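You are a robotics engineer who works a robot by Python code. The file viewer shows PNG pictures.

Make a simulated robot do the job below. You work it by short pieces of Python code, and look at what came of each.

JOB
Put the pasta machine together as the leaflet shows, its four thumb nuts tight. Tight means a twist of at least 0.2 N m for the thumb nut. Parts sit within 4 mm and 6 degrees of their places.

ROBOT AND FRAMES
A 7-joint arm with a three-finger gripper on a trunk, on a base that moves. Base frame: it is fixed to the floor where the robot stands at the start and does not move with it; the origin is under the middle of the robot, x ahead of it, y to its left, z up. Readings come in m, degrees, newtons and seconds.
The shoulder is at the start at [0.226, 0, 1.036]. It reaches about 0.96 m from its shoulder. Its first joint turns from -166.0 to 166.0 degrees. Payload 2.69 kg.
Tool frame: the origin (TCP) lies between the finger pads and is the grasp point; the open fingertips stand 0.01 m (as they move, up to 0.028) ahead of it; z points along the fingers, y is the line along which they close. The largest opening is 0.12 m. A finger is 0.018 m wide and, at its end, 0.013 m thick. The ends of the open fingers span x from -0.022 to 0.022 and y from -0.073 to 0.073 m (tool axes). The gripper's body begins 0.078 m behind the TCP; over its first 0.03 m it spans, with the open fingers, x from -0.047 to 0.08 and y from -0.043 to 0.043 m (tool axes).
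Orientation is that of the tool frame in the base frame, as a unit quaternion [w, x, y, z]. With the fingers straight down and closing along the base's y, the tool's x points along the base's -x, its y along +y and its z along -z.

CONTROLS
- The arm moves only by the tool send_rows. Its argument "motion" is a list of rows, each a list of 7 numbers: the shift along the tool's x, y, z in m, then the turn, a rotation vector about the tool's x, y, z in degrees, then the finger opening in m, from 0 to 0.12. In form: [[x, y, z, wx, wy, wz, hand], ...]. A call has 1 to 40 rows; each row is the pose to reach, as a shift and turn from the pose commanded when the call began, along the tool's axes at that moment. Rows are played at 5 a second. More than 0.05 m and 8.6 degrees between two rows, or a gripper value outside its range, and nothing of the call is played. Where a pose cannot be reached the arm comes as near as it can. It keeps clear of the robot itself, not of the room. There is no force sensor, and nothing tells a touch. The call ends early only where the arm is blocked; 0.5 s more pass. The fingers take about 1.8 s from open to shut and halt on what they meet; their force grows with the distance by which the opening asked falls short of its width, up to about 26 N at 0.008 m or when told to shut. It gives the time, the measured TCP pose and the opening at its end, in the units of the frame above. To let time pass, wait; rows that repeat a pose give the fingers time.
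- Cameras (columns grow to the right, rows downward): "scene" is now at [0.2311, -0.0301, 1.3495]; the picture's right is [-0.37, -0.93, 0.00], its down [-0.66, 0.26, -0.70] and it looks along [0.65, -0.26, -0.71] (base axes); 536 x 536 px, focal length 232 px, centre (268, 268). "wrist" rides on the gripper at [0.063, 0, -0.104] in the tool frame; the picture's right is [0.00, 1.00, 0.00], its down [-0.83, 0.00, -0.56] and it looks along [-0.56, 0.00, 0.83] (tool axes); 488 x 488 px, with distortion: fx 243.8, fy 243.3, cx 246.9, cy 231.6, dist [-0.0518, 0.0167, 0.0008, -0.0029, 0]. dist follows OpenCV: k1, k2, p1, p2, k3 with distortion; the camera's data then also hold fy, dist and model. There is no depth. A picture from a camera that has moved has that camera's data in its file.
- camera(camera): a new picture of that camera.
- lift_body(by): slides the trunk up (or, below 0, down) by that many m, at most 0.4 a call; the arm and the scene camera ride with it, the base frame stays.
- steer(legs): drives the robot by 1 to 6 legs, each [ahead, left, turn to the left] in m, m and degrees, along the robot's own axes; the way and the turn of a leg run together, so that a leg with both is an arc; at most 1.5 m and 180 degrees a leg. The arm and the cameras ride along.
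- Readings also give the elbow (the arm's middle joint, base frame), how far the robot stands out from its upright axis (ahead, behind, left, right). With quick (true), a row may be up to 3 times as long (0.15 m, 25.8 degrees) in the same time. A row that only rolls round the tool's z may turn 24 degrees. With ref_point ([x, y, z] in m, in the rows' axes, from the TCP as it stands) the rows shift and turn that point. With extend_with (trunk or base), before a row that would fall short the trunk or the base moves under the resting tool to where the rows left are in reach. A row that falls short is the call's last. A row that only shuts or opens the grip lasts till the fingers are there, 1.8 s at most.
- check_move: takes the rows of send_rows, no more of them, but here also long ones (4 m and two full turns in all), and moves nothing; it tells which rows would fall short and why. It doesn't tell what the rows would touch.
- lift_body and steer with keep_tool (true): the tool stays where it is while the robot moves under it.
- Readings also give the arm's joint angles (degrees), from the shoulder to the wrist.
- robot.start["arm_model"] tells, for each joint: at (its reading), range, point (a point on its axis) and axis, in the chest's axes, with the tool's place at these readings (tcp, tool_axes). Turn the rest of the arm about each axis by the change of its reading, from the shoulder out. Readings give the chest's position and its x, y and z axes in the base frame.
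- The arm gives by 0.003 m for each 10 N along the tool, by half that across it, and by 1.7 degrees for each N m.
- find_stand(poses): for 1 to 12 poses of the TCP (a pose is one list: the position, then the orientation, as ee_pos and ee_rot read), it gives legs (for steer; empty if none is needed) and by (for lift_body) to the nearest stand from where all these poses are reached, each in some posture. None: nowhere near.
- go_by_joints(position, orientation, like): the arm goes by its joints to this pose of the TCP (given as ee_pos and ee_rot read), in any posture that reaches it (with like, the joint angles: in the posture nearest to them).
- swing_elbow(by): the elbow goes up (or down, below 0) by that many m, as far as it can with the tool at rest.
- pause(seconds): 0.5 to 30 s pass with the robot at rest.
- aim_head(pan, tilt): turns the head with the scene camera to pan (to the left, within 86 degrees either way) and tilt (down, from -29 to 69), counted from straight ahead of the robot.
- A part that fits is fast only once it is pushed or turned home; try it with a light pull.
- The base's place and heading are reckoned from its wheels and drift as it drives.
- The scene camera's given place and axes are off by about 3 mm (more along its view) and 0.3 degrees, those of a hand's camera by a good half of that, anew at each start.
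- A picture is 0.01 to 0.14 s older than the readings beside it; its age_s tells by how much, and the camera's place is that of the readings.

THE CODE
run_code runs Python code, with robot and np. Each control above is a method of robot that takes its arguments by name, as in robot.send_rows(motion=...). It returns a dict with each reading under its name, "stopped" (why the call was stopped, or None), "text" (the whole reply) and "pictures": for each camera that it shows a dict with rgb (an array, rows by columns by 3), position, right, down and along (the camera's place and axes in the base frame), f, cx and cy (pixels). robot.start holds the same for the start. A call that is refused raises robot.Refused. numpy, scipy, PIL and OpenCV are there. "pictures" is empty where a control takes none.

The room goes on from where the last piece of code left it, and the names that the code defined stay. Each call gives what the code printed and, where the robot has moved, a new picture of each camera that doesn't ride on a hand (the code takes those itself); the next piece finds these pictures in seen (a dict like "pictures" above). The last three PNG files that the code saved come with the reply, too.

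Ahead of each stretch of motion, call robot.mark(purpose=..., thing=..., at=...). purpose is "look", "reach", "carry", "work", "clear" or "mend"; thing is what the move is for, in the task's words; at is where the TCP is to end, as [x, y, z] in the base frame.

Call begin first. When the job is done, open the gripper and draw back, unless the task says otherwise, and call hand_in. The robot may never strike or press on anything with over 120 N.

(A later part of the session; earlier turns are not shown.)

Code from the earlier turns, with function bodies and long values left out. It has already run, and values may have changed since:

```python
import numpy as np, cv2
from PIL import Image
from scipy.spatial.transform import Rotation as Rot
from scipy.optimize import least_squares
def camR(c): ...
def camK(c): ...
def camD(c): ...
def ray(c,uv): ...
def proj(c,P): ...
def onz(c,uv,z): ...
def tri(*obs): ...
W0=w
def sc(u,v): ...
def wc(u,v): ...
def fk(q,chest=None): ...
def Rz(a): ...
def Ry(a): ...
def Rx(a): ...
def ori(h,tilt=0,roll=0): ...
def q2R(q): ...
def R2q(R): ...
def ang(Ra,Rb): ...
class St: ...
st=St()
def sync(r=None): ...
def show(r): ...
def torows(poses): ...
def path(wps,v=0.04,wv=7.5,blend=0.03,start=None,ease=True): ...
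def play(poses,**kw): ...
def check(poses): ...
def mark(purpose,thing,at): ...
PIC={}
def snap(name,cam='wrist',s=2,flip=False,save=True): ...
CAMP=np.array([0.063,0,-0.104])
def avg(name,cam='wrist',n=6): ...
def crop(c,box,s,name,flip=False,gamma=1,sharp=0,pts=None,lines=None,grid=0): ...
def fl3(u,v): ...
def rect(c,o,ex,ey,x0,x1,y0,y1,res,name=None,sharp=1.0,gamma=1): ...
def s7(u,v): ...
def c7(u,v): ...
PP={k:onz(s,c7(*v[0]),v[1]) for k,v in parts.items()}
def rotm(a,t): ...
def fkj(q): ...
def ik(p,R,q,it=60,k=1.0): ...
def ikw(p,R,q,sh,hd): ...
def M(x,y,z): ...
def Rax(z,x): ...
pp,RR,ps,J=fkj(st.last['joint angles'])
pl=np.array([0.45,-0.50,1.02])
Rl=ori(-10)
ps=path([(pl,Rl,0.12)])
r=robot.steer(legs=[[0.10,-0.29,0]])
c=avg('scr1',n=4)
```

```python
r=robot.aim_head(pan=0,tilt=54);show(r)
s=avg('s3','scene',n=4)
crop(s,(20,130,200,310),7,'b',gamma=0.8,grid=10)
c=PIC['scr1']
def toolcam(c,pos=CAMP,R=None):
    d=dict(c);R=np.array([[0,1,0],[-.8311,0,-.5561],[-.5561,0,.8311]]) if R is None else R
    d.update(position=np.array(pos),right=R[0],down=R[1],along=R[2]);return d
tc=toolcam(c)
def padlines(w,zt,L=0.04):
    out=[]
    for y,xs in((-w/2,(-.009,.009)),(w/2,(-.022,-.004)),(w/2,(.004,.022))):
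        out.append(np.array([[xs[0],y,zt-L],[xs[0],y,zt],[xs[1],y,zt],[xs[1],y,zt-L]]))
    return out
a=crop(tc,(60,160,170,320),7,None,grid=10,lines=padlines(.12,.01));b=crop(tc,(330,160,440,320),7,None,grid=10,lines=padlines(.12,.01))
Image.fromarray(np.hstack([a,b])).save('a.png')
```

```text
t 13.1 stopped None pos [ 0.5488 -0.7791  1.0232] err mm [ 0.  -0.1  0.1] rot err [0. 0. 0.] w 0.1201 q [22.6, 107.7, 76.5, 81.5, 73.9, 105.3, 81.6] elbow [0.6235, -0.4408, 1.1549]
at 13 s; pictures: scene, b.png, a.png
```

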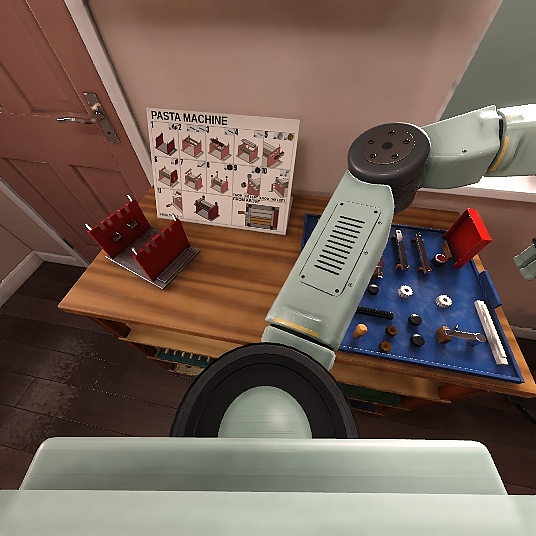

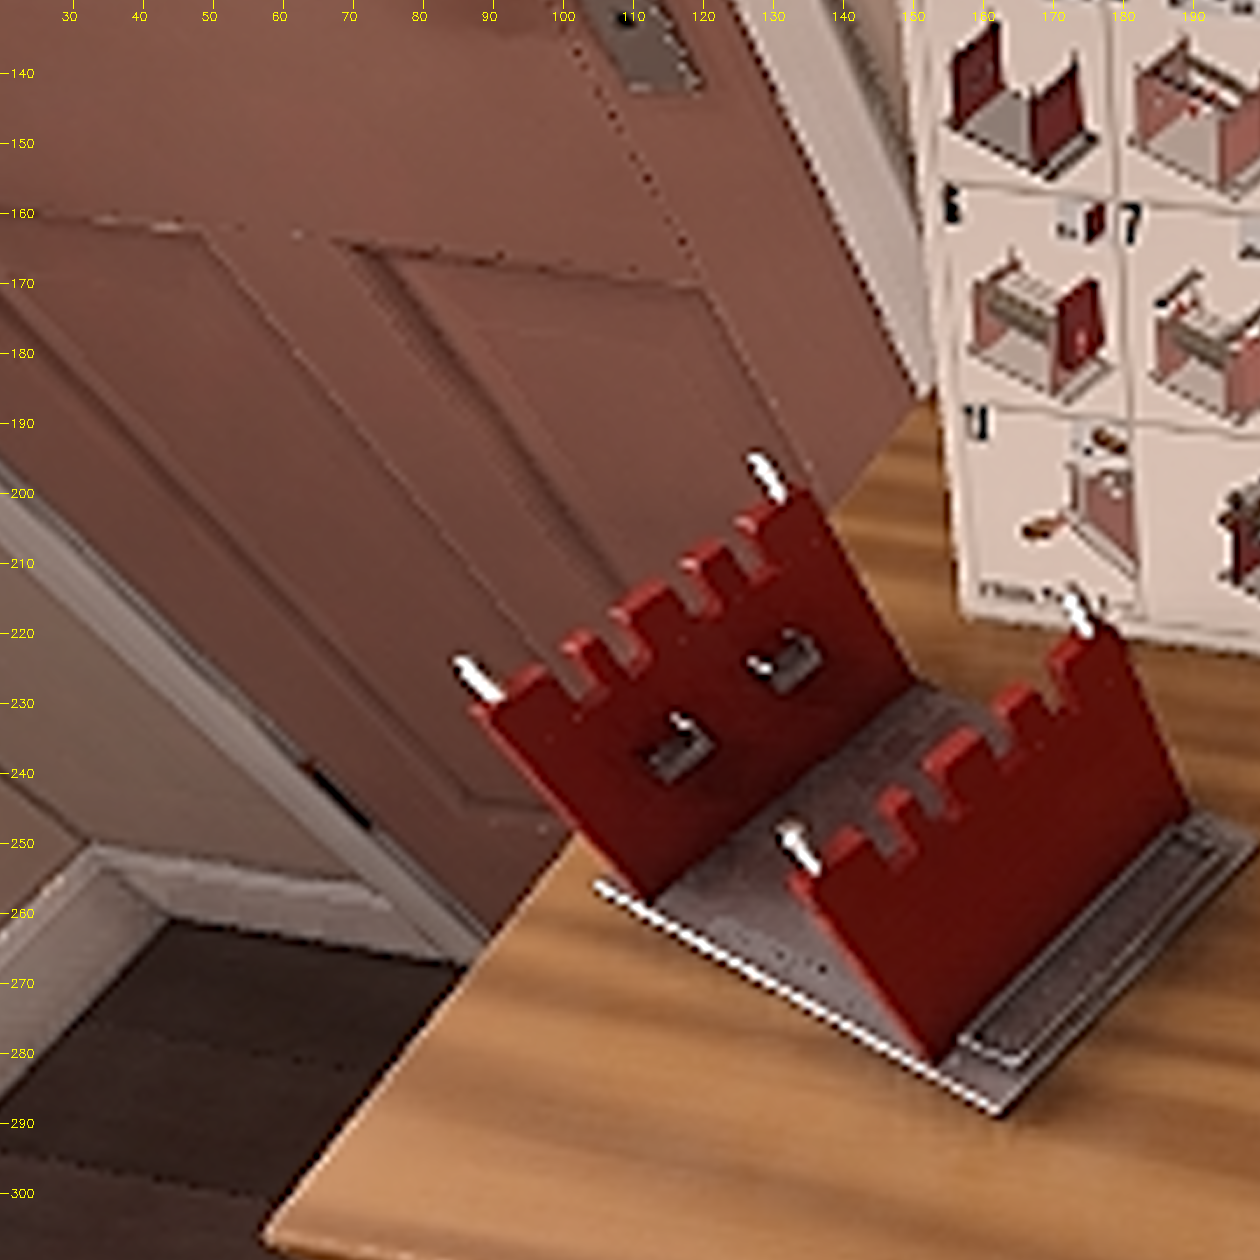

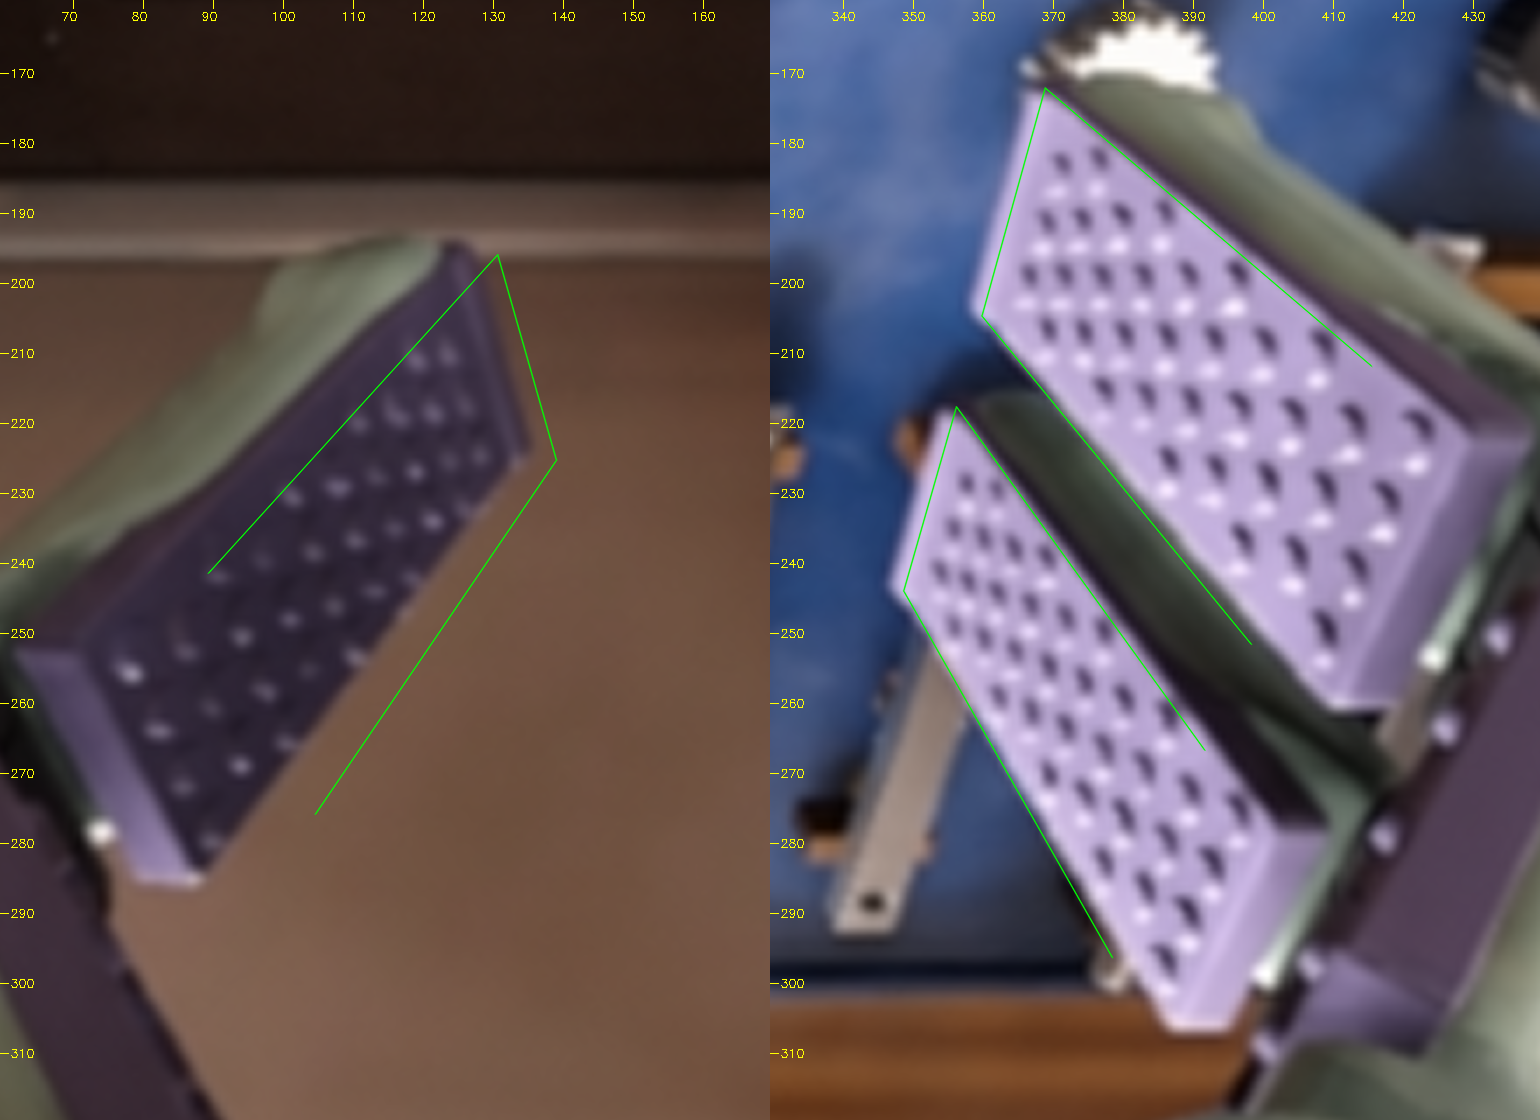

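```python
RC0=np.array([[0,1,0],[-.8311,0,-.5561],[-.5561,0,.8311]]);RC0=Rot.from_matrix(RC0).as_matrix()
obs=[((.009,-1,0),(127.3,195)),((-.009,-1,0),(135.3,224.5)),((.009,-1,1),(70.5,253)),((-.009,-1,1),(89,285)),
((.022,1,0),(366.3,171.7)),((.004,1,0),(358,204)),((-.004,1,0),(354,217.7)),((-.022,1,0),(346.7,243.5)),((.022,1,1),(429.5,222)),((.004,1,1),(410,260.5)),((-.004,1,1),(401,279)),((-.022,1,1),(386.5,306))]
def padres(x):
    t=toolcam(W0,CAMP+x[:3],RC0@Rot.from_rotvec(x[3:6]).as_matrix().T)
    P=np.array([[a,b*x[7],x[8]-k*x[6]] for (a,b,k),uv in obs])
    return np.r_[((proj(t,P)-np.array([uv for _,uv in obs]))/0.6).ravel(),x[:3]/0.002,x[3:6]/0.005,(x[7]-.06)/.001,(x[8]-.01)/.001]
o=least_squares(padres,[0,0,0,0,0,0,.05,.06,.01],x_scale=.001);print(o.x*1000,np.round(o.fun,1));print(np.sqrt(np.diag(np.linalg.inv(o.jac.T@o.jac)))*1000)
for n in ('w0','leaf1','leaf2','tray1','scr1'):
    c=PIC[n];print(n,(c['ee_R'].T@(c['position']-c['ee_p'])-CAMP)*1000,Rot.from_matrix((camR(c)@c['ee_R']).T@RC0).as_rotvec()*1000)
a=crop(PIC['scr1'],(150,0,310,200),5,None,grid=10,gamma=1.5);b=crop(PIC['tray1'],(0,140,140,340),5,None,grid=10,gamma=1.5)
Image.fromarray(np.hstack([a,b])).save('a.png')
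```

```text
[-0.7678 -0.1128 -2.5517 -7.7011 11.571  -6.4515 48.9169 61.9134 10.6379] [-1.3 -0.8 -0.9 -1.2  1.6 -2.  -0.   4.2  1.7  0.1  1.  -0.5  1.7 -2.
  1.6 -1.6 -2.3 -1.3 -2.1  2.9  0.4 -2.1 -0.1  3.3 -0.4 -0.1 -1.3 -1.5
  2.3 -1.3  1.9  0.6]
[0.3953 0.4844 1.0859 2.7424 2.9683 2.3099 0.3856 0.3589 0.9076]
w0 [ 0.5969 -1.6272 -0.9   ] [ 0.5545  1.2197 -6.3267]
leaf1 [-0.2967 -3.3468  0.6199] [-0.2672 -0.1135 -6.7869]
leaf2 [ 1.4232 -2.2983 -1.0169] [ 1.1219 -1.1506 -5.4038]
tray1 [-1.2622 -1.0718  0.3613] [-0.7718  1.4259 -8.7723]
scr1 [-0.2722 -1.0865  0.34  ] [-1.9824  2.3542 -4.9147]
at 13 s; pictures: a.png
```

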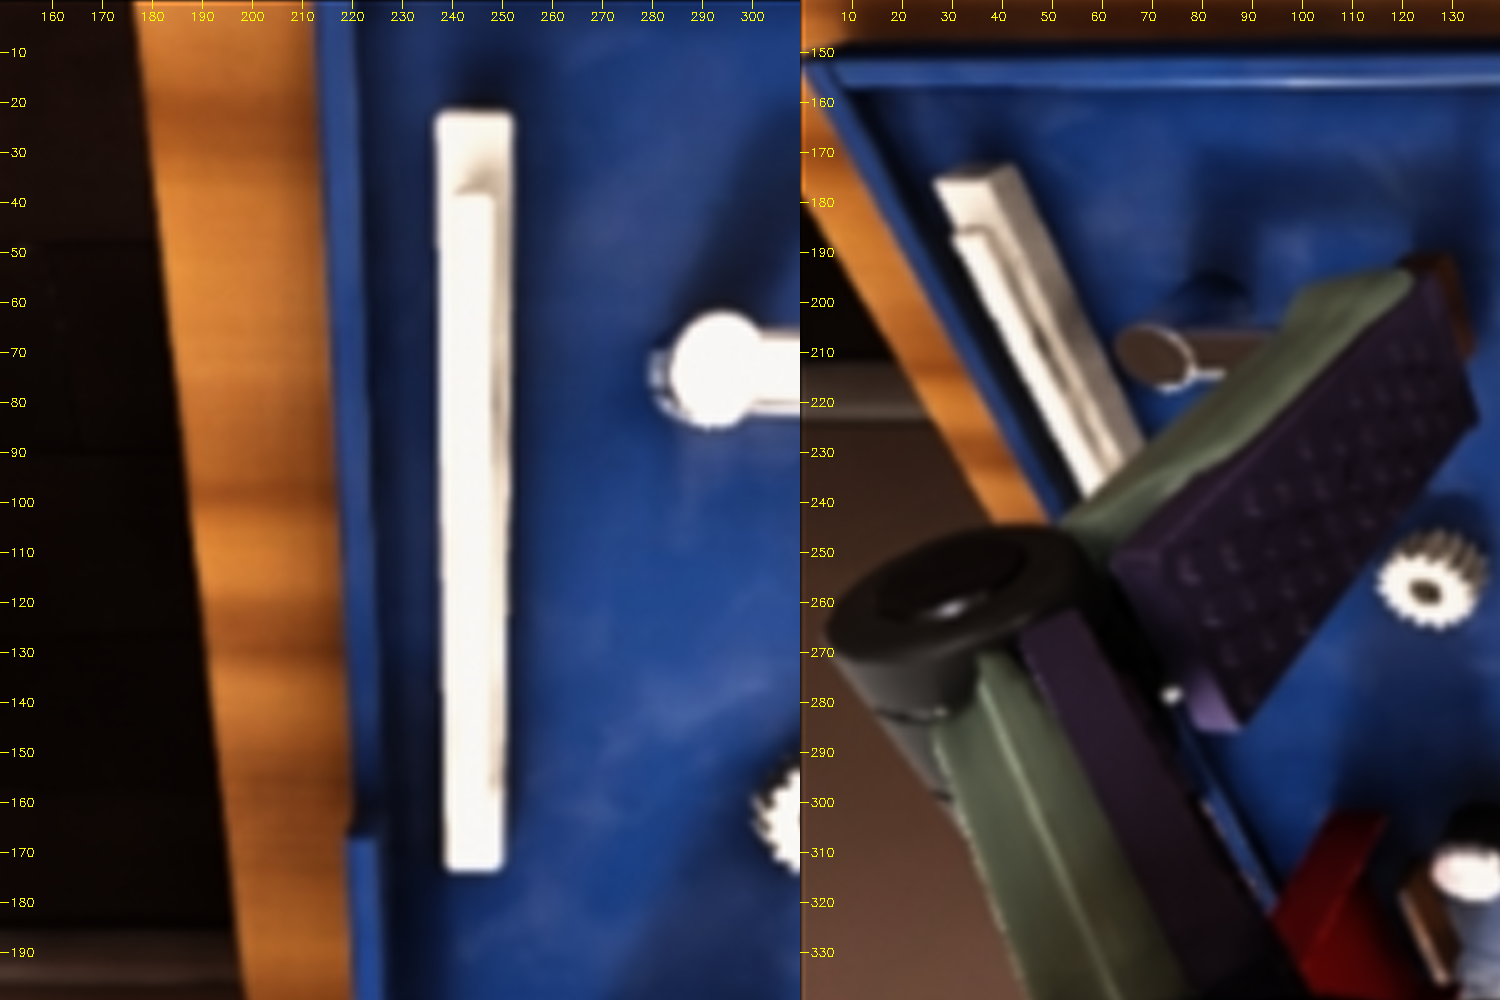

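```python
A=PIC['scr1'];B=PIC['tray1']
def fl(u,v,x0=0,y0=40,x1=488,y1=350,s=3.2): return (x1-.5-(u+.5)/s, y1-.5-(v+.5)/s)
print('near top R',tri((A,(236.7,22)),(B,(26.5,175.5))))
print('near top L',tri((A,(252.2,22.2)),(B,(37,175.3))))
print('blade R',tri((A,(240.5,38.5)),(B,(30,186))))
print('gw2',tri((A,fl(553,595)),(B,fl(1161,291))))
print('gb1',tri((A,fl(90,895)),(B,fl(899,482))))
print('bar2 hole',tri((A,fl(513,405)),(B,fl(1073,167))))
print('crank hub',tri((A,(294,73.5)),(B,(70.5,211))))
print('comb end',tri((A,fl(170,791)),(B,fl(908,420))),tri((A,fl(179,750)),(B,fl(905,394))))
P,_=tri((A,(252.2,22.2)),(B,(37,175.3)))
o_,d_=ray(B,(42.5,172.5));t=np.linalg.lstsq(d_[:2,None],(P-o_)[:2],rcond=None)[0][0];print('bottom',o_+t*d_)
for uv in[(236.7,22),(252.2,22.2),(238.5,173.5),(250.2,173.5)]: print(onz(A,uv,P[2]))
```

```text
near top R (array([ 0.4477, -0.7711,  0.8472]), [0.5, 0.5])
near top L (array([ 0.4499, -0.7576,  0.8476]), [0.2, 0.2])
blade R (array([ 0.46  , -0.7702,  0.8525]), [0.1, 0.1])
gw2 (array([ 0.5885, -0.7065,  0.851 ]), [0.5, 0.5])
gb1 (array([ 0.5159, -0.5625,  0.849 ]), [0.1, 0.1])
bar2 hole (array([ 0.6682, -0.6931,  0.8581]), [0.4, 0.4])
crank hub (array([ 0.4948, -0.7268,  0.8671]), [0.2, 0.2])
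comb end (array([ 0.5445, -0.5754,  0.8433]), [1.5, 1.5]) (array([ 0.5564, -0.5768,  0.8452]), [1.2, 1.2])
bottom [ 0.4502 -0.7576  0.8379]
[ 0.4474 -0.7713  0.8476]
[ 0.4497 -0.7577  0.8476]
[ 0.5872 -0.796   0.8476]
[ 0.5894 -0.7823  0.8476]
at 13 s; pictures: none, as the robot has not moved
```

```python
crop(PIC['s3'],(330,195,536,395),7,'a',gamma=0.9,grid=10)
crop(PIC['s1'],(300,175,500,315),7,'b',gamma=0.9,grid=10)
```

```text
at 13 s; pictures: a.png, b.png
```

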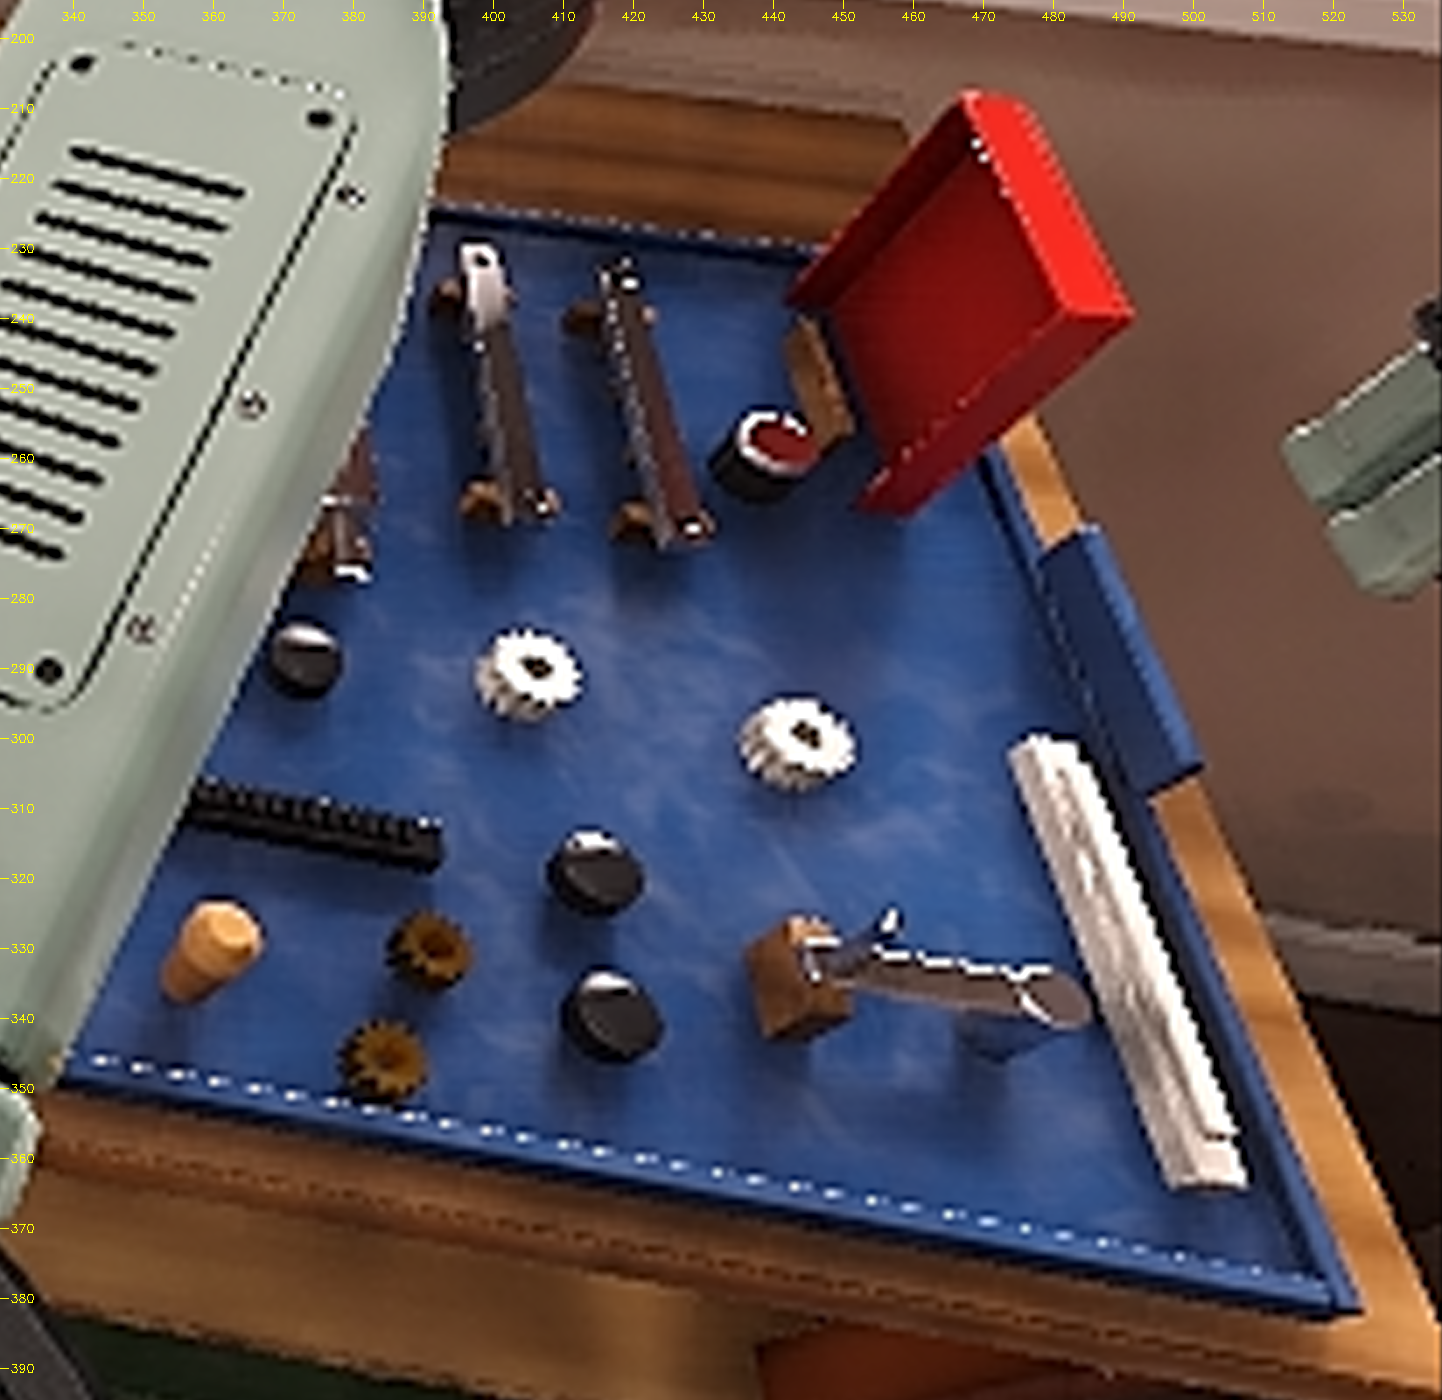

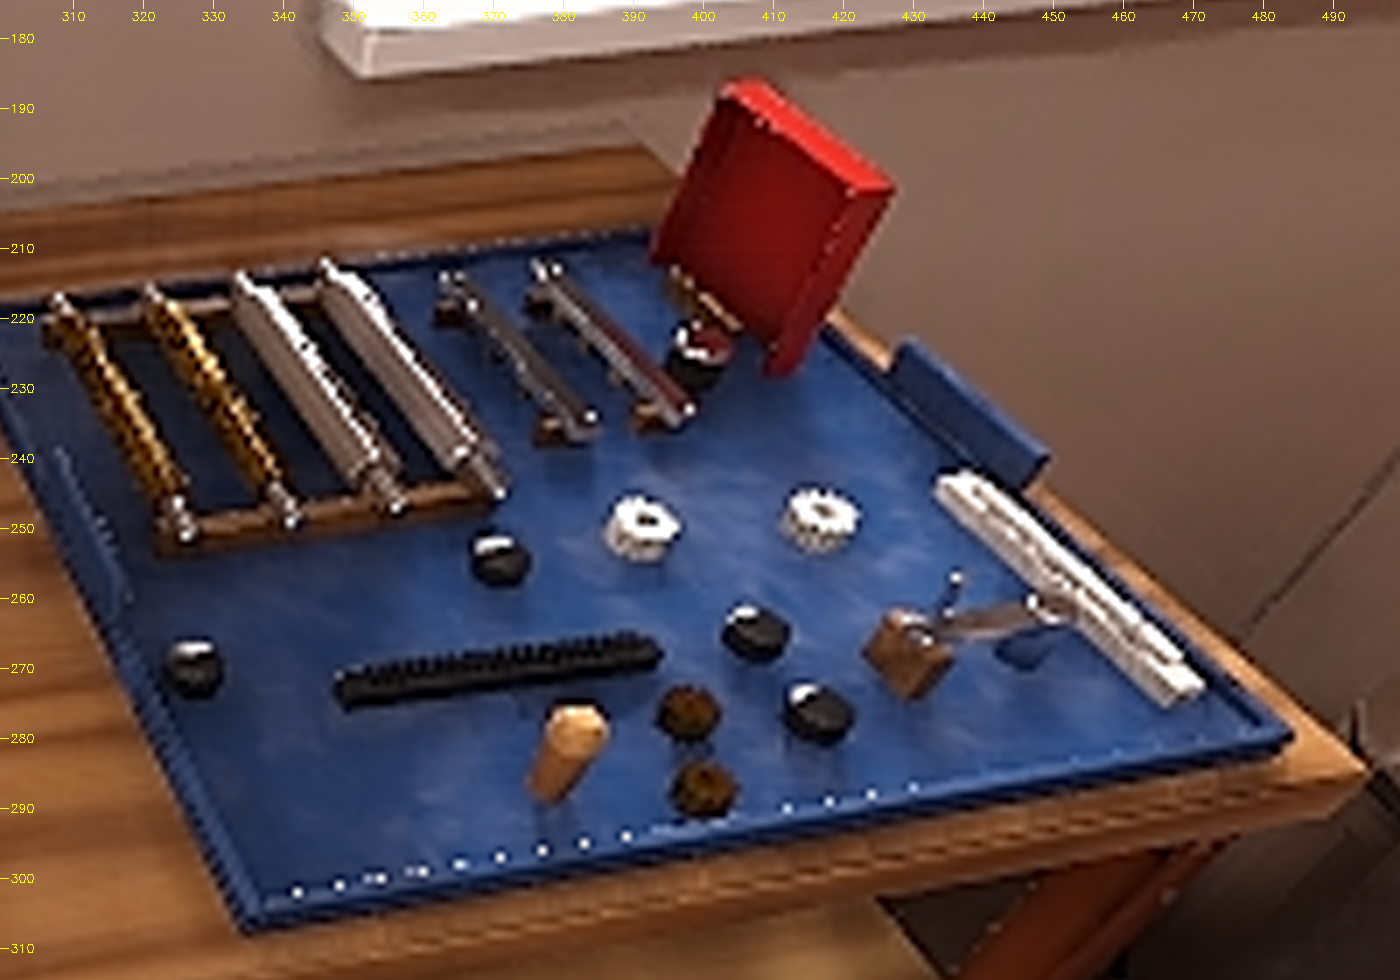

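```python
def cz(x0,y0,s): return lambda u,v:(x0+(u+.5)/s-.5,y0+(v+.5)/s-.5)
a3=cz(330,195,7);a1=cz(300,175,7)
OBS={ 'gw1':{'s3':a3(537,666),'s1':a1(648,519),'tray1':fl(976,274),'w0':wc(188,582)},
'gw2':{'s3':a3(807,735),'s1':a1(826,510),'tray1':fl(1161,291),'scr1':fl(553,595)},
'gb1':{'s3':a3(436,944),'tray1':fl(899,482),'scr1':fl(90,895)},
'gb2':{'s3':a3(389,1055),'tray1':fl(860,579),'s1':a1(709,780)},
'b1B':{'s3':a3(481,260),'scr1':fl(459,194)},
'b2B':{'scr1':fl(563,193),'s3':a3(627,274)},
'b2F':{'scr1':fl(513,405),'tray1':fl(1073,167),'s3':a3(692,523)},
'covFL':{'s3':a3(1068,315),'s1':a1(851,196),'scr1':fl(693,180)},
'covFR':{'s3':a3(1135,316),'s1':a1(897,188),'scr1':fl(761,178)},
'covFLb':{'s3':a3(856,512),'s1':a1(763,375),'scr1':fl(710,360),'tray1':fl(1184,151)},
'scrNR':{'s3':a3(1249,1187),'s1':a1(1206,686),'scr1':(236.7,22),'tray1':(26.5,175.5)},
'scrNL':{'scr1':(252.2,22.2),'tray1':(37,175.3)},
'scrFR':{'s3':a3(1076,741),'scr1':(238.5,173.5)},
'grip':{'s3':a3(229,932),'tray1':fl(709,493),'s1':a1(586,722)},
'hub':{'s3':a3(1056,1000),'scr1':(294,73.5),'tray1':(70.5,211)},
'trayFR':{'s3':a3(1362,1309),'s1':a1(1296,735),'tray1':fl(1560,632)},
'trayFL':{'tray1':fl(322,630),'w0':wc(466,482),'s1':a1(243,926)},
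}
STAND={'s1':0,'w0':0,'tray1':0,'s3':1,'scr1':1}
def adj(c,dm,dp=np.zeros(6),od=None):
    d=dict(c);R=camR(c);R=Rot.from_matrix(R).as_matrix();pos=np.array(c['position'])+R.T@dm[:3]+dp[:3]
    R=Rot.from_rotvec(dm[3:]).as_matrix()@R@Rot.from_rotvec(dp[3:]).as_matrix().T
    if od is not None:
        Q=Rz(np.degrees(od[2]));pos=Q@pos+np.array([od[0],od[1],0]);R=R@Q.T
    d.update(position=pos,right=R[0],down=R[1],along=R[2]);return d
def bundle(OBS,STAND,ref,sig_p=0.0006,sig_r=0.001):
    names=list(OBS);pics=list(STAND);stands=sorted(set(STAND.values())-{ref})
    def unpack(x):
        dw,ds=x[:6],x[6:12];k=12;od={ref:None}
        for s_ in stands: od[s_]=x[k:k+3];k+=3
        C={}
        for n in pics: C[n]=adj(PIC[n],dw if 'dist' in PIC[n] else ds,x[k:k+6],od[STAND[n]]);k+=6
        return C,x[k:].reshape(-1,3),od,k
    def res(x):
        C,P,od,k=unpack(x);r=[]
        for n in pics:
            idx=[i for i,m in enumerate(names) if n in OBS[m]]
            r.append(((proj(C[n],P[idx])-np.array([OBS[names[i]][n] for i in idx]))/0.4).ravel())
        k0=12+3*len(stands)
        return np.concatenate(r+[x[:3]/.0017,x[3:6]/.004,x[6:9]/.003,x[9:12]/.006,x[12:k0]/.03,(x[k0:k].reshape(-1,6)/np.array([sig_p]*3+[sig_r]*3)).ravel()])
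    P0=[tri(*[(PIC[n],uv) for n,uv in OBS[m].items()])[0] for m in names]
    x0=np.r_[np.zeros(12+3*len(stands)+6*len(pics)),np.ravel(P0)]
    o=least_squares(res,x0,x_scale=.001,loss='soft_l1',f_scale=2);C,P,od,k=unpack(o.x)
    sd=np.sqrt(np.diag(np.linalg.inv(o.jac.T@o.jac)))
    print('cost',o.cost,'n',len(o.fun),'wrist',o.x[:6]*1000,'+-',sd[:6]*1000,'\nscene',o.x[6:12]*1000,'\nod',od)
    return o,C,dict(zip(names,P)),dict(zip(names,sd[k:].reshape(-1,3)))
o,C,P3,SD=bundle(OBS,STAND,1)
for m in P3: print(m,P3[m],np.round(SD[m]*1000,1),{n:np.round(proj(C[n],P3[m])[0]-uv,1).tolist() for n,uv in OBS[m].items()})
```

```text
cost 22.975275979518763 n 147 wrist [ 0.2668  0.8073  0.7241  6.3105 -1.3014  1.9793] +- [1.5431 1.5617 1.6523 3.5039 2.7564 2.8348] 
scene [ 2.1877  1.2346 -1.4042  2.2372  4.3052  5.63  ] 
od {1: None, 0: array([-0.0023,  0.0125, -0.0023])}
gw1 [ 0.6211 -0.6199  0.8407] [2.7 2.3 3.2] {'s3': [0.1, 0.1], 's1': [-0.1, 0.1], 'tray1': [0.0, 0.1], 'w0': [0.0, 0.1]}
gw2 [ 0.595 -0.704  0.841] [2.1 1.8 2.5] {'s3': [0.4, -0.1], 's1': [-0.1, 0.1], 'tray1': [0.1, -0.3], 'scr1': [0.1, 0.1]}
gb1 [ 0.5195 -0.5546  0.8385] [2.  1.8 2.5] {'s3': [0.0, 0.1], 'tray1': [-0.0, -0.1], 'scr1': [0.0, 0.1]}
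gb2 [ 0.4831 -0.5296  0.8383] [2.  2.  3.1] {'s3': [0.1, 0.5], 'tray1': [0.2, 0.6], 's1': [0.2, 0.6]}
b1B [ 0.8153 -0.6582  0.8478] [3.3 2.1 2.9] {'s3': [0.0, -0.1], 'scr1': [-0.0, -0.1]}
b2B [ 0.8033 -0.7131  0.851 ] [3.3 2.1 2.9] {'scr1': [0.0, 0.1], 's3': [-0.0, 0.2]}
b2F [ 0.677  -0.6902  0.85  ] [2.5 1.9 2.6] {'scr1': [0.1, 0.1], 'tray1': [-0.2, 0.0], 's3': [-0.3, 0.2]}
covFL [ 0.7029 -0.7767  0.9371] [2.7 1.9 2.4] {'s3': [-0.5, -0.3], 's1': [0.7, -0.5], 'scr1': [-0.1, -0.2]}
covFR [ 0.7018 -0.801   0.9358] [2.7 2.  2.4] {'s3': [0.2, 0.3], 's1': [-0.4, -0.2], 'scr1': [0.0, 0.1]}
covFLb [ 0.7014 -0.7757  0.829 ] [2.7 2.  2.8] {'s3': [0.1, -0.7], 's1': [-0.2, 0.1], 'scr1': [0.1, -0.1], 'tray1': [-0.2, -0.2]}
scrNR [ 0.449  -0.7715  0.8364] [1.8 1.8 2.6] {'s3': [-0.0, 0.1], 's1': [-0.2, 0.0], 'scr1': [0.0, 0.1], 'tray1': [-0.2, -0.0]}
scrNL [ 0.4513 -0.7574  0.8368] [1.8 1.8 2.6] {'scr1': [-0.1, -0.1], 'tray1': [0.1, 0.1]}
scrFR [ 0.5941 -0.7967  0.8383] [2.2 2.  2.9] {'s3': [0.1, 0.3], 'scr1': [0.1, 0.2]}
grip [ 0.5125 -0.4778  0.868 ] [2.1 2.  2.7] {'s3': [0.1, -0.7], 'tray1': [-0.0, -0.5], 's1': [-0.1, -0.3]}
hub [ 0.4976 -0.7253  0.8573] [1.8 1.7 2.4] {'s3': [-0.0, -0.3], 'scr1': [-0.1, -0.1], 'tray1': [0.0, -0.0]}
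trayFR [ 0.4173 -0.7893  0.8307] [1.9 4.8 4.8] {'s3': [-0.1, 0.2], 's1': [-0.1, -0.1], 'tray1': [-0.0, 0.1]}
trayFL [ 0.4998 -0.3214  0.8254] [2.4 2.4 2.5] {'tray1': [-0.2, -0.2], 'w0': [0.4, 0.5], 's1': [0.2, 0.1]}
at 13 s; pictures: none, as the robot has not moved
```

```python
DW=o.x[:6].copy();DS=o.x[6:12].copy()
LOG=[]
def look(name,n=3,scene=False):
    c=avg(name,n=n);c['cmd_p']=st.p.copy();c['cmd_R']=st.R.copy();c['w']=st.last['gripper_width'];c['q']=st.last['joint angles'];c['chest']=st.last['chest position'];c['chax']=st.last['chest axes']
    print(name,'cam-in-cmd',np.round((st.R.T@(c['position']-st.p)-CAMP)*1000,1),np.round(Rot.from_matrix((camR(c)@st.R).T@RC0).as_rotvec()*1000,1),'cam-in-read',np.round((c['ee_R'].T@(c['position']-c['ee_p'])-CAMP)*1000,1),np.round(Rot.from_matrix((camR(c)@c['ee_R']).T@RC0).as_rotvec()*1000,1))
    if scene: avg(name+'_s','scene',n=2)
    return c
pl=np.array([0.5227,-0.7771,0.895]);Rl=ori(-9.85)
mark('reach','scraper',[0.5227,-0.7771,0.858])
r=play(path([(pl,Rl,0.03)]))
c=look('scr2')
crop(c,(140,0,360,350),4,'a',grid=10,gamma=1.1)
```

```text
t 14.5 stopped None pos [ 0.5234 -0.7756  0.894 ] err mm [ 0.7  1.5 -1. ] rot err [-0.01 -0.11  0.09] w 0.0308 q [20.8, 98.7, 84.5, 93.5, 80.9, 95.0, 74.8] elbow [0.6401, -0.4359, 1.0935]
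scr2 cam-in-cmd [-0.6 -0.1  1.8] [ 0.2  1.  -8.2] cam-in-read [-0.4 -1.6  0.7] [ 0.4  3.  -6.6]
at 14 s; pictures: scene, a.png
```

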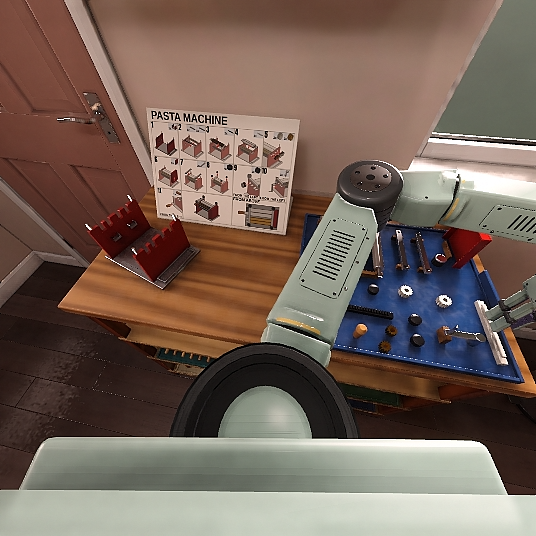

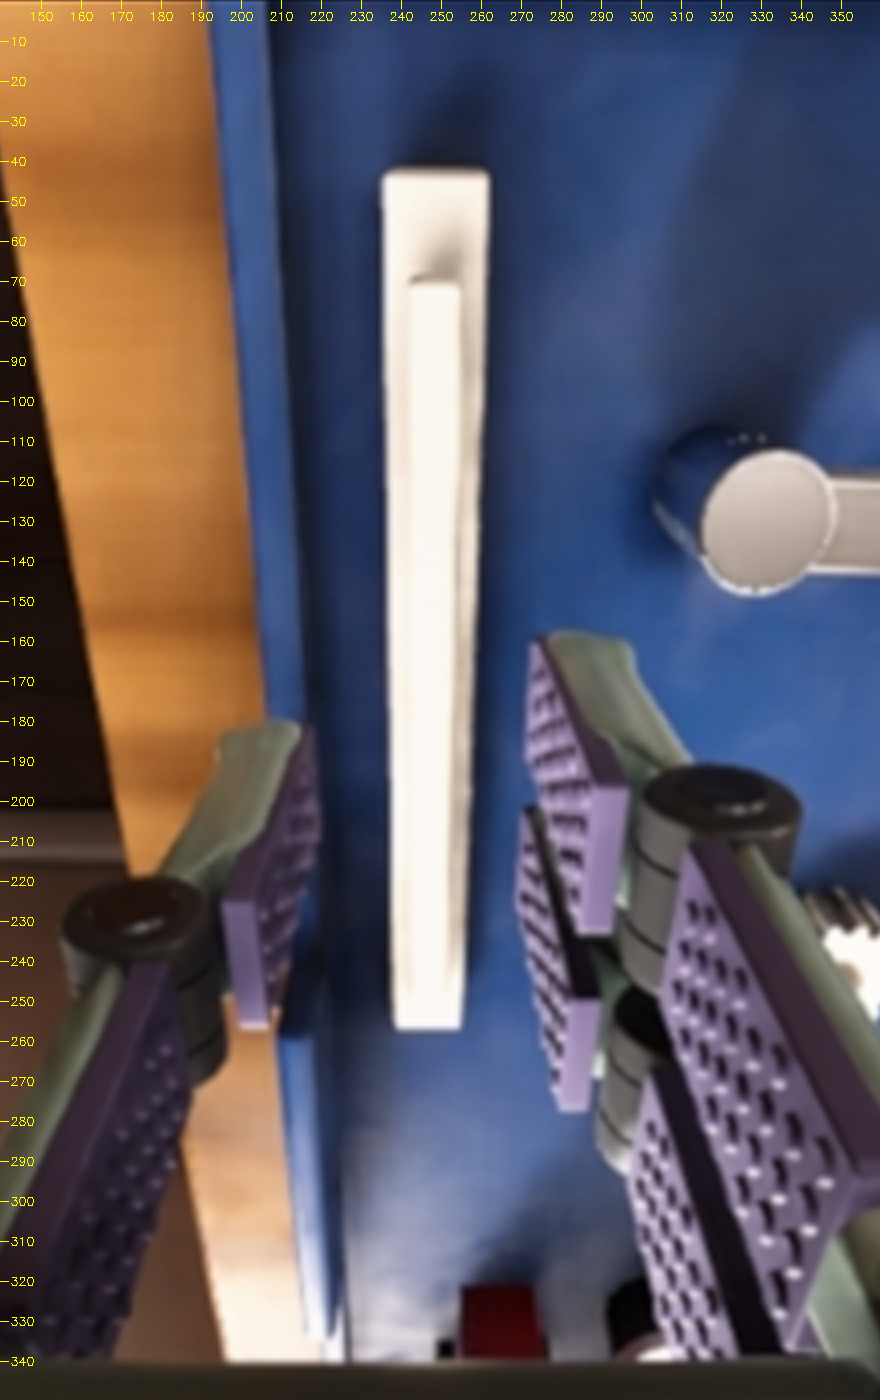

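```python
obs2=[((.009,-1,0),(218.3,180.5)),((-.009,-1,0),(220,210)),((.009,-1,1),(201.5,225.5)),((-.009,-1,1),(206.5,257)),
((.022,1,0),(272,159.5)),((.004,1,0),(271,191)),((-.004,1,0),(270.3,201.5)),((-.022,1,0),(268,228)),((.022,1,1),(287.5,196.5)),((.004,1,1),(284.5,233)),((-.004,1,1),(281.5,249)),((-.022,1,1),(279.5,277))]
def padres(x):
    t=toolcam(W0,CAMP+x[:3],RC0@Rot.from_rotvec(x[3:6]).as_matrix().T);r=[]
    for ob,hw,zt,sp in((obs,x[7],x[8],x[11]),(obs2,x[9],x[10],x[12])):
        P=np.array([[a*x[13],b*(hw+sp*k),zt-k*x[6]] for (a,b,k),uv in ob]);r.append(((proj(t,P)-np.array([uv for _,uv in ob]))/0.6).ravel())
    return np.r_[r[0],r[1],x[:3]/0.002,x[3:6]/0.005,(x[7]-.06)/.001,(x[8]-.01)/.001,(x[9]-.0154)/.001,(x[13]-1)/.02]
op=least_squares(padres,[0,0,0,0,0,0,.05,.06,.01,.015,.028,0,0,1],x_scale=.001);print(op.x*1000,np.round(op.fun,1));print(np.sqrt(np.diag(np.linalg.inv(op.jac.T@op.jac)))*1000)
OBS['scrNR']['scr2']=(235.3,42.7);OBS['scrNL']['scr2']=(262,43);OBS['scrFR']['scr2']=(238,257);OBS['scrFL']={'scr1':(250.2,173.5),'scr2':(255,257)};OBS['hub']['scr2']=(331.8,130.3);OBS['covFLb']['scr2']=(273,321.3)
OBS['blade']={'scr1':(240.5,38.5),'tray1':(30,186),'scr2':(242,70.5)}
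STAND['scr2']=1
o,C,P3,SD=bundle(OBS,STAND,1)
for m in P3: print(m,P3[m],np.round(SD[m]*1000,1),{n:np.round(proj(C[n],P3[m])[0]-uv,1).tolist() for n,uv in OBS[m].items()})
c=C['scr2'];print((c['ee_R'].T@(c['position']-c['ee_p'])-CAMP)*1000,Rot.from_matrix((camR(c)@c['ee_R']).T@RC0).as_rotvec()*1000)
```

```text
[  0.6265   1.3422   0.4179   0.1429  -6.902   -0.3137  45.8354  60.2278
   9.8955  15.2049  28.0211   2.3013   2.0618 996.2599] [ 0.2  1.3  1.3  0.8 -0.5 -2.5 -1.2  1.9  0.9  0.7 -0.2  0.9  0.4 -0.5
  0.2  0.1 -1.1 -1.1 -1.5  2.2  0.9 -3.2  0.3  1.  -0.4  1.9 -0.1 -1.6
  1.3 -1.7 -0.4  0.7  0.4  0.1 -0.8 -2.2 -0.8  0.6  0.7 -2.2  0.6 -0.
 -0.9  2.2  1.5 -0.2 -0.3  1.1  0.3  0.7  0.2  0.  -1.4 -0.1  0.2 -0.1
 -0.2 -0.2]
[ 0.7536  0.3489  1.3144  2.1539  3.7166  1.849   0.5622  0.6173  0.9263
  0.2113  1.0172  0.2687  0.1895 10.8524]
cost 26.998359514823917 n 173 wrist [-0.1327  1.1235  1.0059  6.1001 -2.9042  1.0009] +- [1.5201 1.5799 1.6662 3.1108 2.6858 2.7014] 
scene [ 1.3365  1.1235 -1.8151  1.9485  5.0922  4.6763] 
od {1: None, 0: array([-0.0027,  0.0135, -0.0022])}
gw1 [ 0.6219 -0.6192  0.8394] [2.6 2.2 3.1] {'s3': [0.1, 0.1], 's1': [-0.1, 0.1], 'tray1': [0.0, 0.1], 'w0': [-0.0, 0.1]}
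gw2 [ 0.5956 -0.7033  0.8398] [2.  1.7 2.2] {'s3': [0.3, -0.1], 's1': [-0.0, 0.1], 'tray1': [0.1, -0.3], 'scr1': [0.1, 0.1]}
gb1 [ 0.5198 -0.5535  0.8378] [1.9 1.7 2.2] {'s3': [0.1, 0.0], 'tray1': [0.0, -0.0], 'scr1': [0.0, 0.1]}
gb2 [ 0.4836 -0.5286  0.837 ] [1.9 1.9 3. ] {'s3': [0.1, 0.5], 'tray1': [0.2, 0.6], 's1': [0.3, 0.6]}
b1B [ 0.8164 -0.6575  0.8469] [3.  2.1 2.6] {'s3': [0.0, -0.1], 'scr1': [-0.0, -0.1]}
b2B [ 0.8044 -0.7125  0.85  ] [3.  2.1 2.6] {'scr1': [0.0, 0.1], 's3': [-0.0, 0.2]}
b2F [ 0.6779 -0.6895  0.8489] [2.3 1.8 2.3] {'scr1': [0.0, 0.1], 'tray1': [-0.3, 0.0], 's3': [-0.3, 0.2]}
covFL [ 0.7039 -0.7765  0.936 ] [2.4 1.9 2.2] {'s3': [-0.5, -0.4], 's1': [0.7, -0.5], 'scr1': [-0.1, -0.2]}
covFR [ 0.7028 -0.8008  0.9347] [2.4 1.9 2.2] {'s3': [0.2, 0.3], 's1': [-0.4, -0.2], 'scr1': [0.0, 0.0]}
covFLb [ 0.7027 -0.7757  0.8272] [2.4 1.9 2.3] {'s3': [0.0, -0.7], 's1': [-0.2, 0.1], 'scr1': [-0.2, -0.0], 'tray1': [-0.3, -0.3], 'scr2': [0.2, -0.0]}
scrNR [ 0.4491 -0.7709  0.8351] [1.7 1.7 2.2] {'s3': [-0.0, 0.1], 's1': [-0.1, 0.0], 'scr1': [0.1, 0.1], 'tray1': [-0.3, -0.2], 'scr2': [-0.0, 0.0]}
scrNL [ 0.4515 -0.7568  0.8355] [1.7 1.6 2.3] {'scr1': [0.0, -0.0], 'tray1': [0.0, 0.0], 'scr2': [-0.0, 0.0]}
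scrFR [ 0.5947 -0.7963  0.8368] [2.1 1.8 2.3] {'s3': [0.0, 0.3], 'scr1': [0.1, 0.1], 'scr2': [-0.1, 0.0]}
grip [ 0.5131 -0.4767  0.867 ] [2.  1.8 2.6] {'s3': [0.1, -0.7], 'tray1': [-0.0, -0.5], 's1': [-0.1, -0.3]}
hub [ 0.4979 -0.7249  0.8557] [1.7 1.6 2.1] {'s3': [-0.0, -0.2], 'scr1': [-0.3, -0.1], 'tray1': [0.0, -0.2], 'scr2': [0.1, 0.1]}
trayFR [ 0.4176 -0.7891  0.829 ] [1.8 4.8 4.7] {'s3': [-0.1, 0.2], 's1': [-0.1, -0.1], 'tray1': [-0.0, 0.1]}
trayFL [ 0.5002 -0.3198  0.8247] [2.3 2.1 2.4] {'tray1': [-0.3, -0.2], 'w0': [0.5, 0.5], 's1': [0.3, 0.0]}
scrFL [ 0.5968 -0.7819  0.8371] [2.2 1.8 2.6] {'scr1': [0.1, -0.0], 'scr2': [-0.1, 0.0]}
blade [ 0.4623 -0.7696  0.8411] [1.7 1.7 2.3] {'scr1': [0.2, -0.2], 'tray1': [0.3, 0.6], 'scr2': [-0.2, -0.1]}
[-1.9807 -2.0914  0.5501] [-1.3419 -3.2354 -9.1902]
at 14 s; pictures: none, as the robot has not moved
```

```python
MOUNT=op.x[:6].copy()
def tcam(c,m=None):
    m=MOUNT if m is None else m
    return toolcam(c,CAMP+m[:3],RC0@Rot.from_rotvec(m[3:6]).as_matrix().T)
c=PIC['scr2'];t=tcam(c)
Q=np.array([onz(t,uv,0.8942-0.836) for uv in[(235.3,42.7),(262,43),(238,257),(255,257)]]);print(Q*1000,Q.mean(0)*1000)
d=(Q[0]+Q[1]-Q[2]-Q[3])/2;yaw=np.degrees(np.arctan2(d[1],d[0]));print(yaw,np.linalg.norm(d))
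off=Q.mean(0);off[2]=0
pg=st.p+st.R@(off+[0,0.001,0]);pg[2]=0.8585;Rg=st.R@Rz(yaw*0.5)
ps=path([(pg+[0,0,0.012],Rg,0.022),(pg,Rg,0.022,0.015)],v=0.025)
r=play(ps+[(pg,Rg,0.0)])
c=look('scr3')
crop(c,(140,0,360,350),4,'a',grid=10,gamma=1.1)
```

```text
[[ 76.1682  -4.6451  58.2   ]
 [ 76.1022   9.639   58.2   ]
 [-72.8194  -6.317   58.2   ]
 [-72.8243   8.367   58.2   ]] [ 1.6567  1.761  58.2   ]
0.5661623994548818 0.14896427675245097
t 16.0 stopped None pos [ 0.5197 -0.7754  0.8601] err mm [-1.8 -1.3  1.6] rot err [-0.23  0.02 -0.08] w 0.0141 q [20.3, 96.2, 87.0, 95.3, 83.6, 92.2, 74.5] elbow [0.6422, -0.4338, 1.0769]
scr3 cam-in-cmd [ 0.9 -1.1 -1.3] [ 4.8 -1.6 -3. ] cam-in-read [-0.7  0.   0.3] [ 0.8 -1.3 -4.3]
at 16 s; pictures: scene, a.png
```

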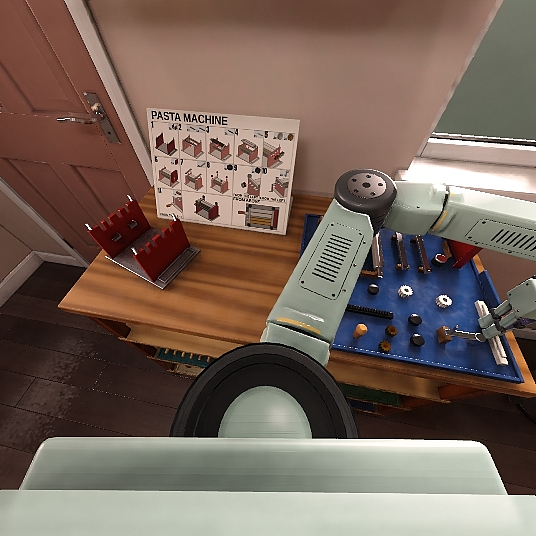

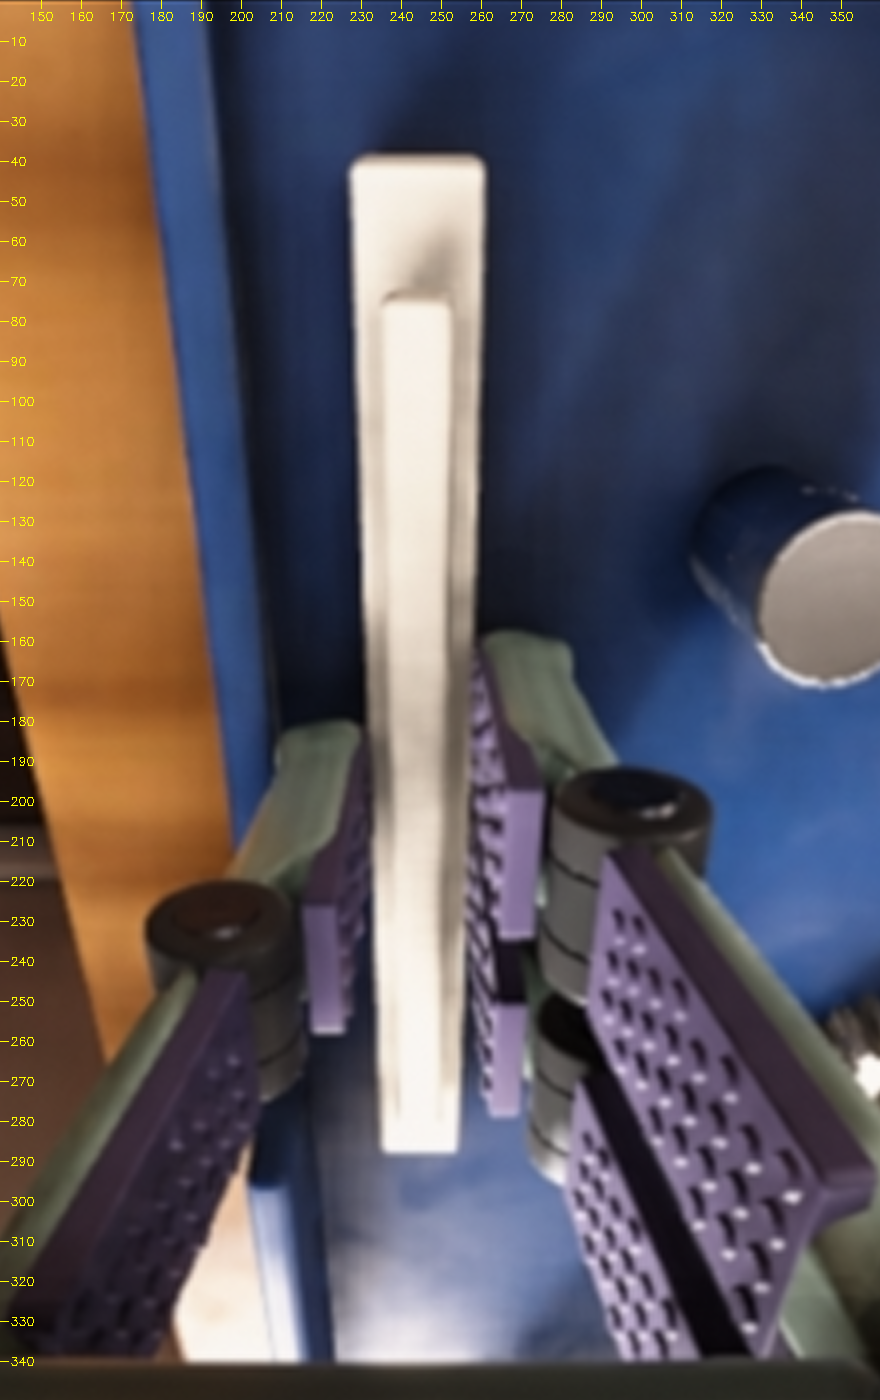

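```python
c=PIC['scr3'];t=tcam(c)
for z in(0.022,0.024):
    Q=np.array([onz(t,uv,z) for uv in[(227.2,38.8),(261,39),(235,288),(254,288)]]);print(Q*1000,Q.mean(0)*1000,(Q[0]+Q[1]-Q[2]-Q[3])*500)
b3=cz(20,130,7);b1=cz(110,140,7)
OBS.update({'stFL':{'s3':b3(495,695),'s1':b1(121,897)},'stBL':{'s3':b3(780,496),'s1':b1(290,681)},'stFR':{'s3':b3(816,870),'s1':b1(544,940)},'stBR':{'s3':b3(1088,633),'s1':b1(661,708)},
'baFR':{'s3':b3(1002,1112),'s1':b1(702,1158)},'baFL':{'s3':b3(596,884),'s1':b1(162,1103)},'baBR':{'s3':b3(1260,848),'s1':b1(800,886)}})
o,C,P3,SD=bundle(OBS,STAND,1)
for m in list(P3)[-7:]: print(m,P3[m],np.round(SD[m]*1000,1))
S4=np.array([P3[k] for k in('stFL','stBL','stFR','stBR')]);cen=S4.mean(0);dx=(S4[2]+S4[3]-S4[0]-S4[1])/2;dy=(S4[1]+S4[3]-S4[0]-S4[2])/2
print(cen,np.linalg.norm(dx),np.linalg.norm(dy),np.degrees(np.arctan2(dx[1],dx[0])),np.degrees(np.arctan2(dy[1],dy[0])))
MC=np.array([cen[0],cen[1],0.82]);MH=(np.degrees(np.arctan2(dx[1],dx[0]))+np.degrees(np.arctan2(dy[1],dy[0]))-90)/2
tgt=M(0,0.026,0.205);Rt=ori(MH+180)
ps=path([(st.p+[0,0,0.10],None,None,0.03),(np.array([0.64,-0.35,1.03]),ori(20),None,0.048),(tgt,Rt,None,0.048)],blend=0.07);print(len(ps));check(ps)
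```

```text
[[ 74.6751  -6.6047  22.    ]
 [ 74.6616   7.3334  22.    ]
 [-72.2757  -7.421   22.    ]
 [-72.2922   6.6584  22.    ]] [ 1.1922 -0.0085 22.    ] [146.9523   0.7457   0.    ]
[[ 74.8511  -6.7312  24.    ]
 [ 74.8374   7.4288  24.    ]
 [-74.44    -7.5606  24.    ]
 [-74.4569   6.743   24.    ]] [ 0.1979 -0.03   24.    ] [149.2927   0.7576   0.    ]
cost 32.1236061477923 n 201 wrist [ 0.048   1.0503  1.1876  6.9953 -3.3528  0.8785] +- [1.5196 1.571  1.7075 3.1494 2.7211 2.706 ] 
scene [ 2.0667  1.189  -2.7547  1.7119  7.0719  4.7591] 
od {1: None, 0: array([-0.0052,  0.0116,  0.001 ])}
stFL [0.7305 0.1628 0.9354] [4.3 4.3 4.6]
stBL [0.8413 0.1024 0.9348] [5.1 4.2 4.7]
stFR [0.6556 0.0247 0.9327] [3.5 3.5 4. ]
stBR [ 0.7665 -0.0368  0.9344] [4.3 3.4 4.2]
baFR [ 0.6264 -0.0053  0.8276] [3.6 3.4 4.6]
baFL [0.7339 0.1921 0.825 ] [4.7 4.6 5.6]
baBR [ 0.7537 -0.0765  0.8299] [4.5 3.3 5. ]
[0.7485 0.0633 0.9343] 0.15755226821014243 0.12651922901832505 -118.35986639259377 -28.815876560804178
23
every row is in reach
at 16 s; pictures: scene
```

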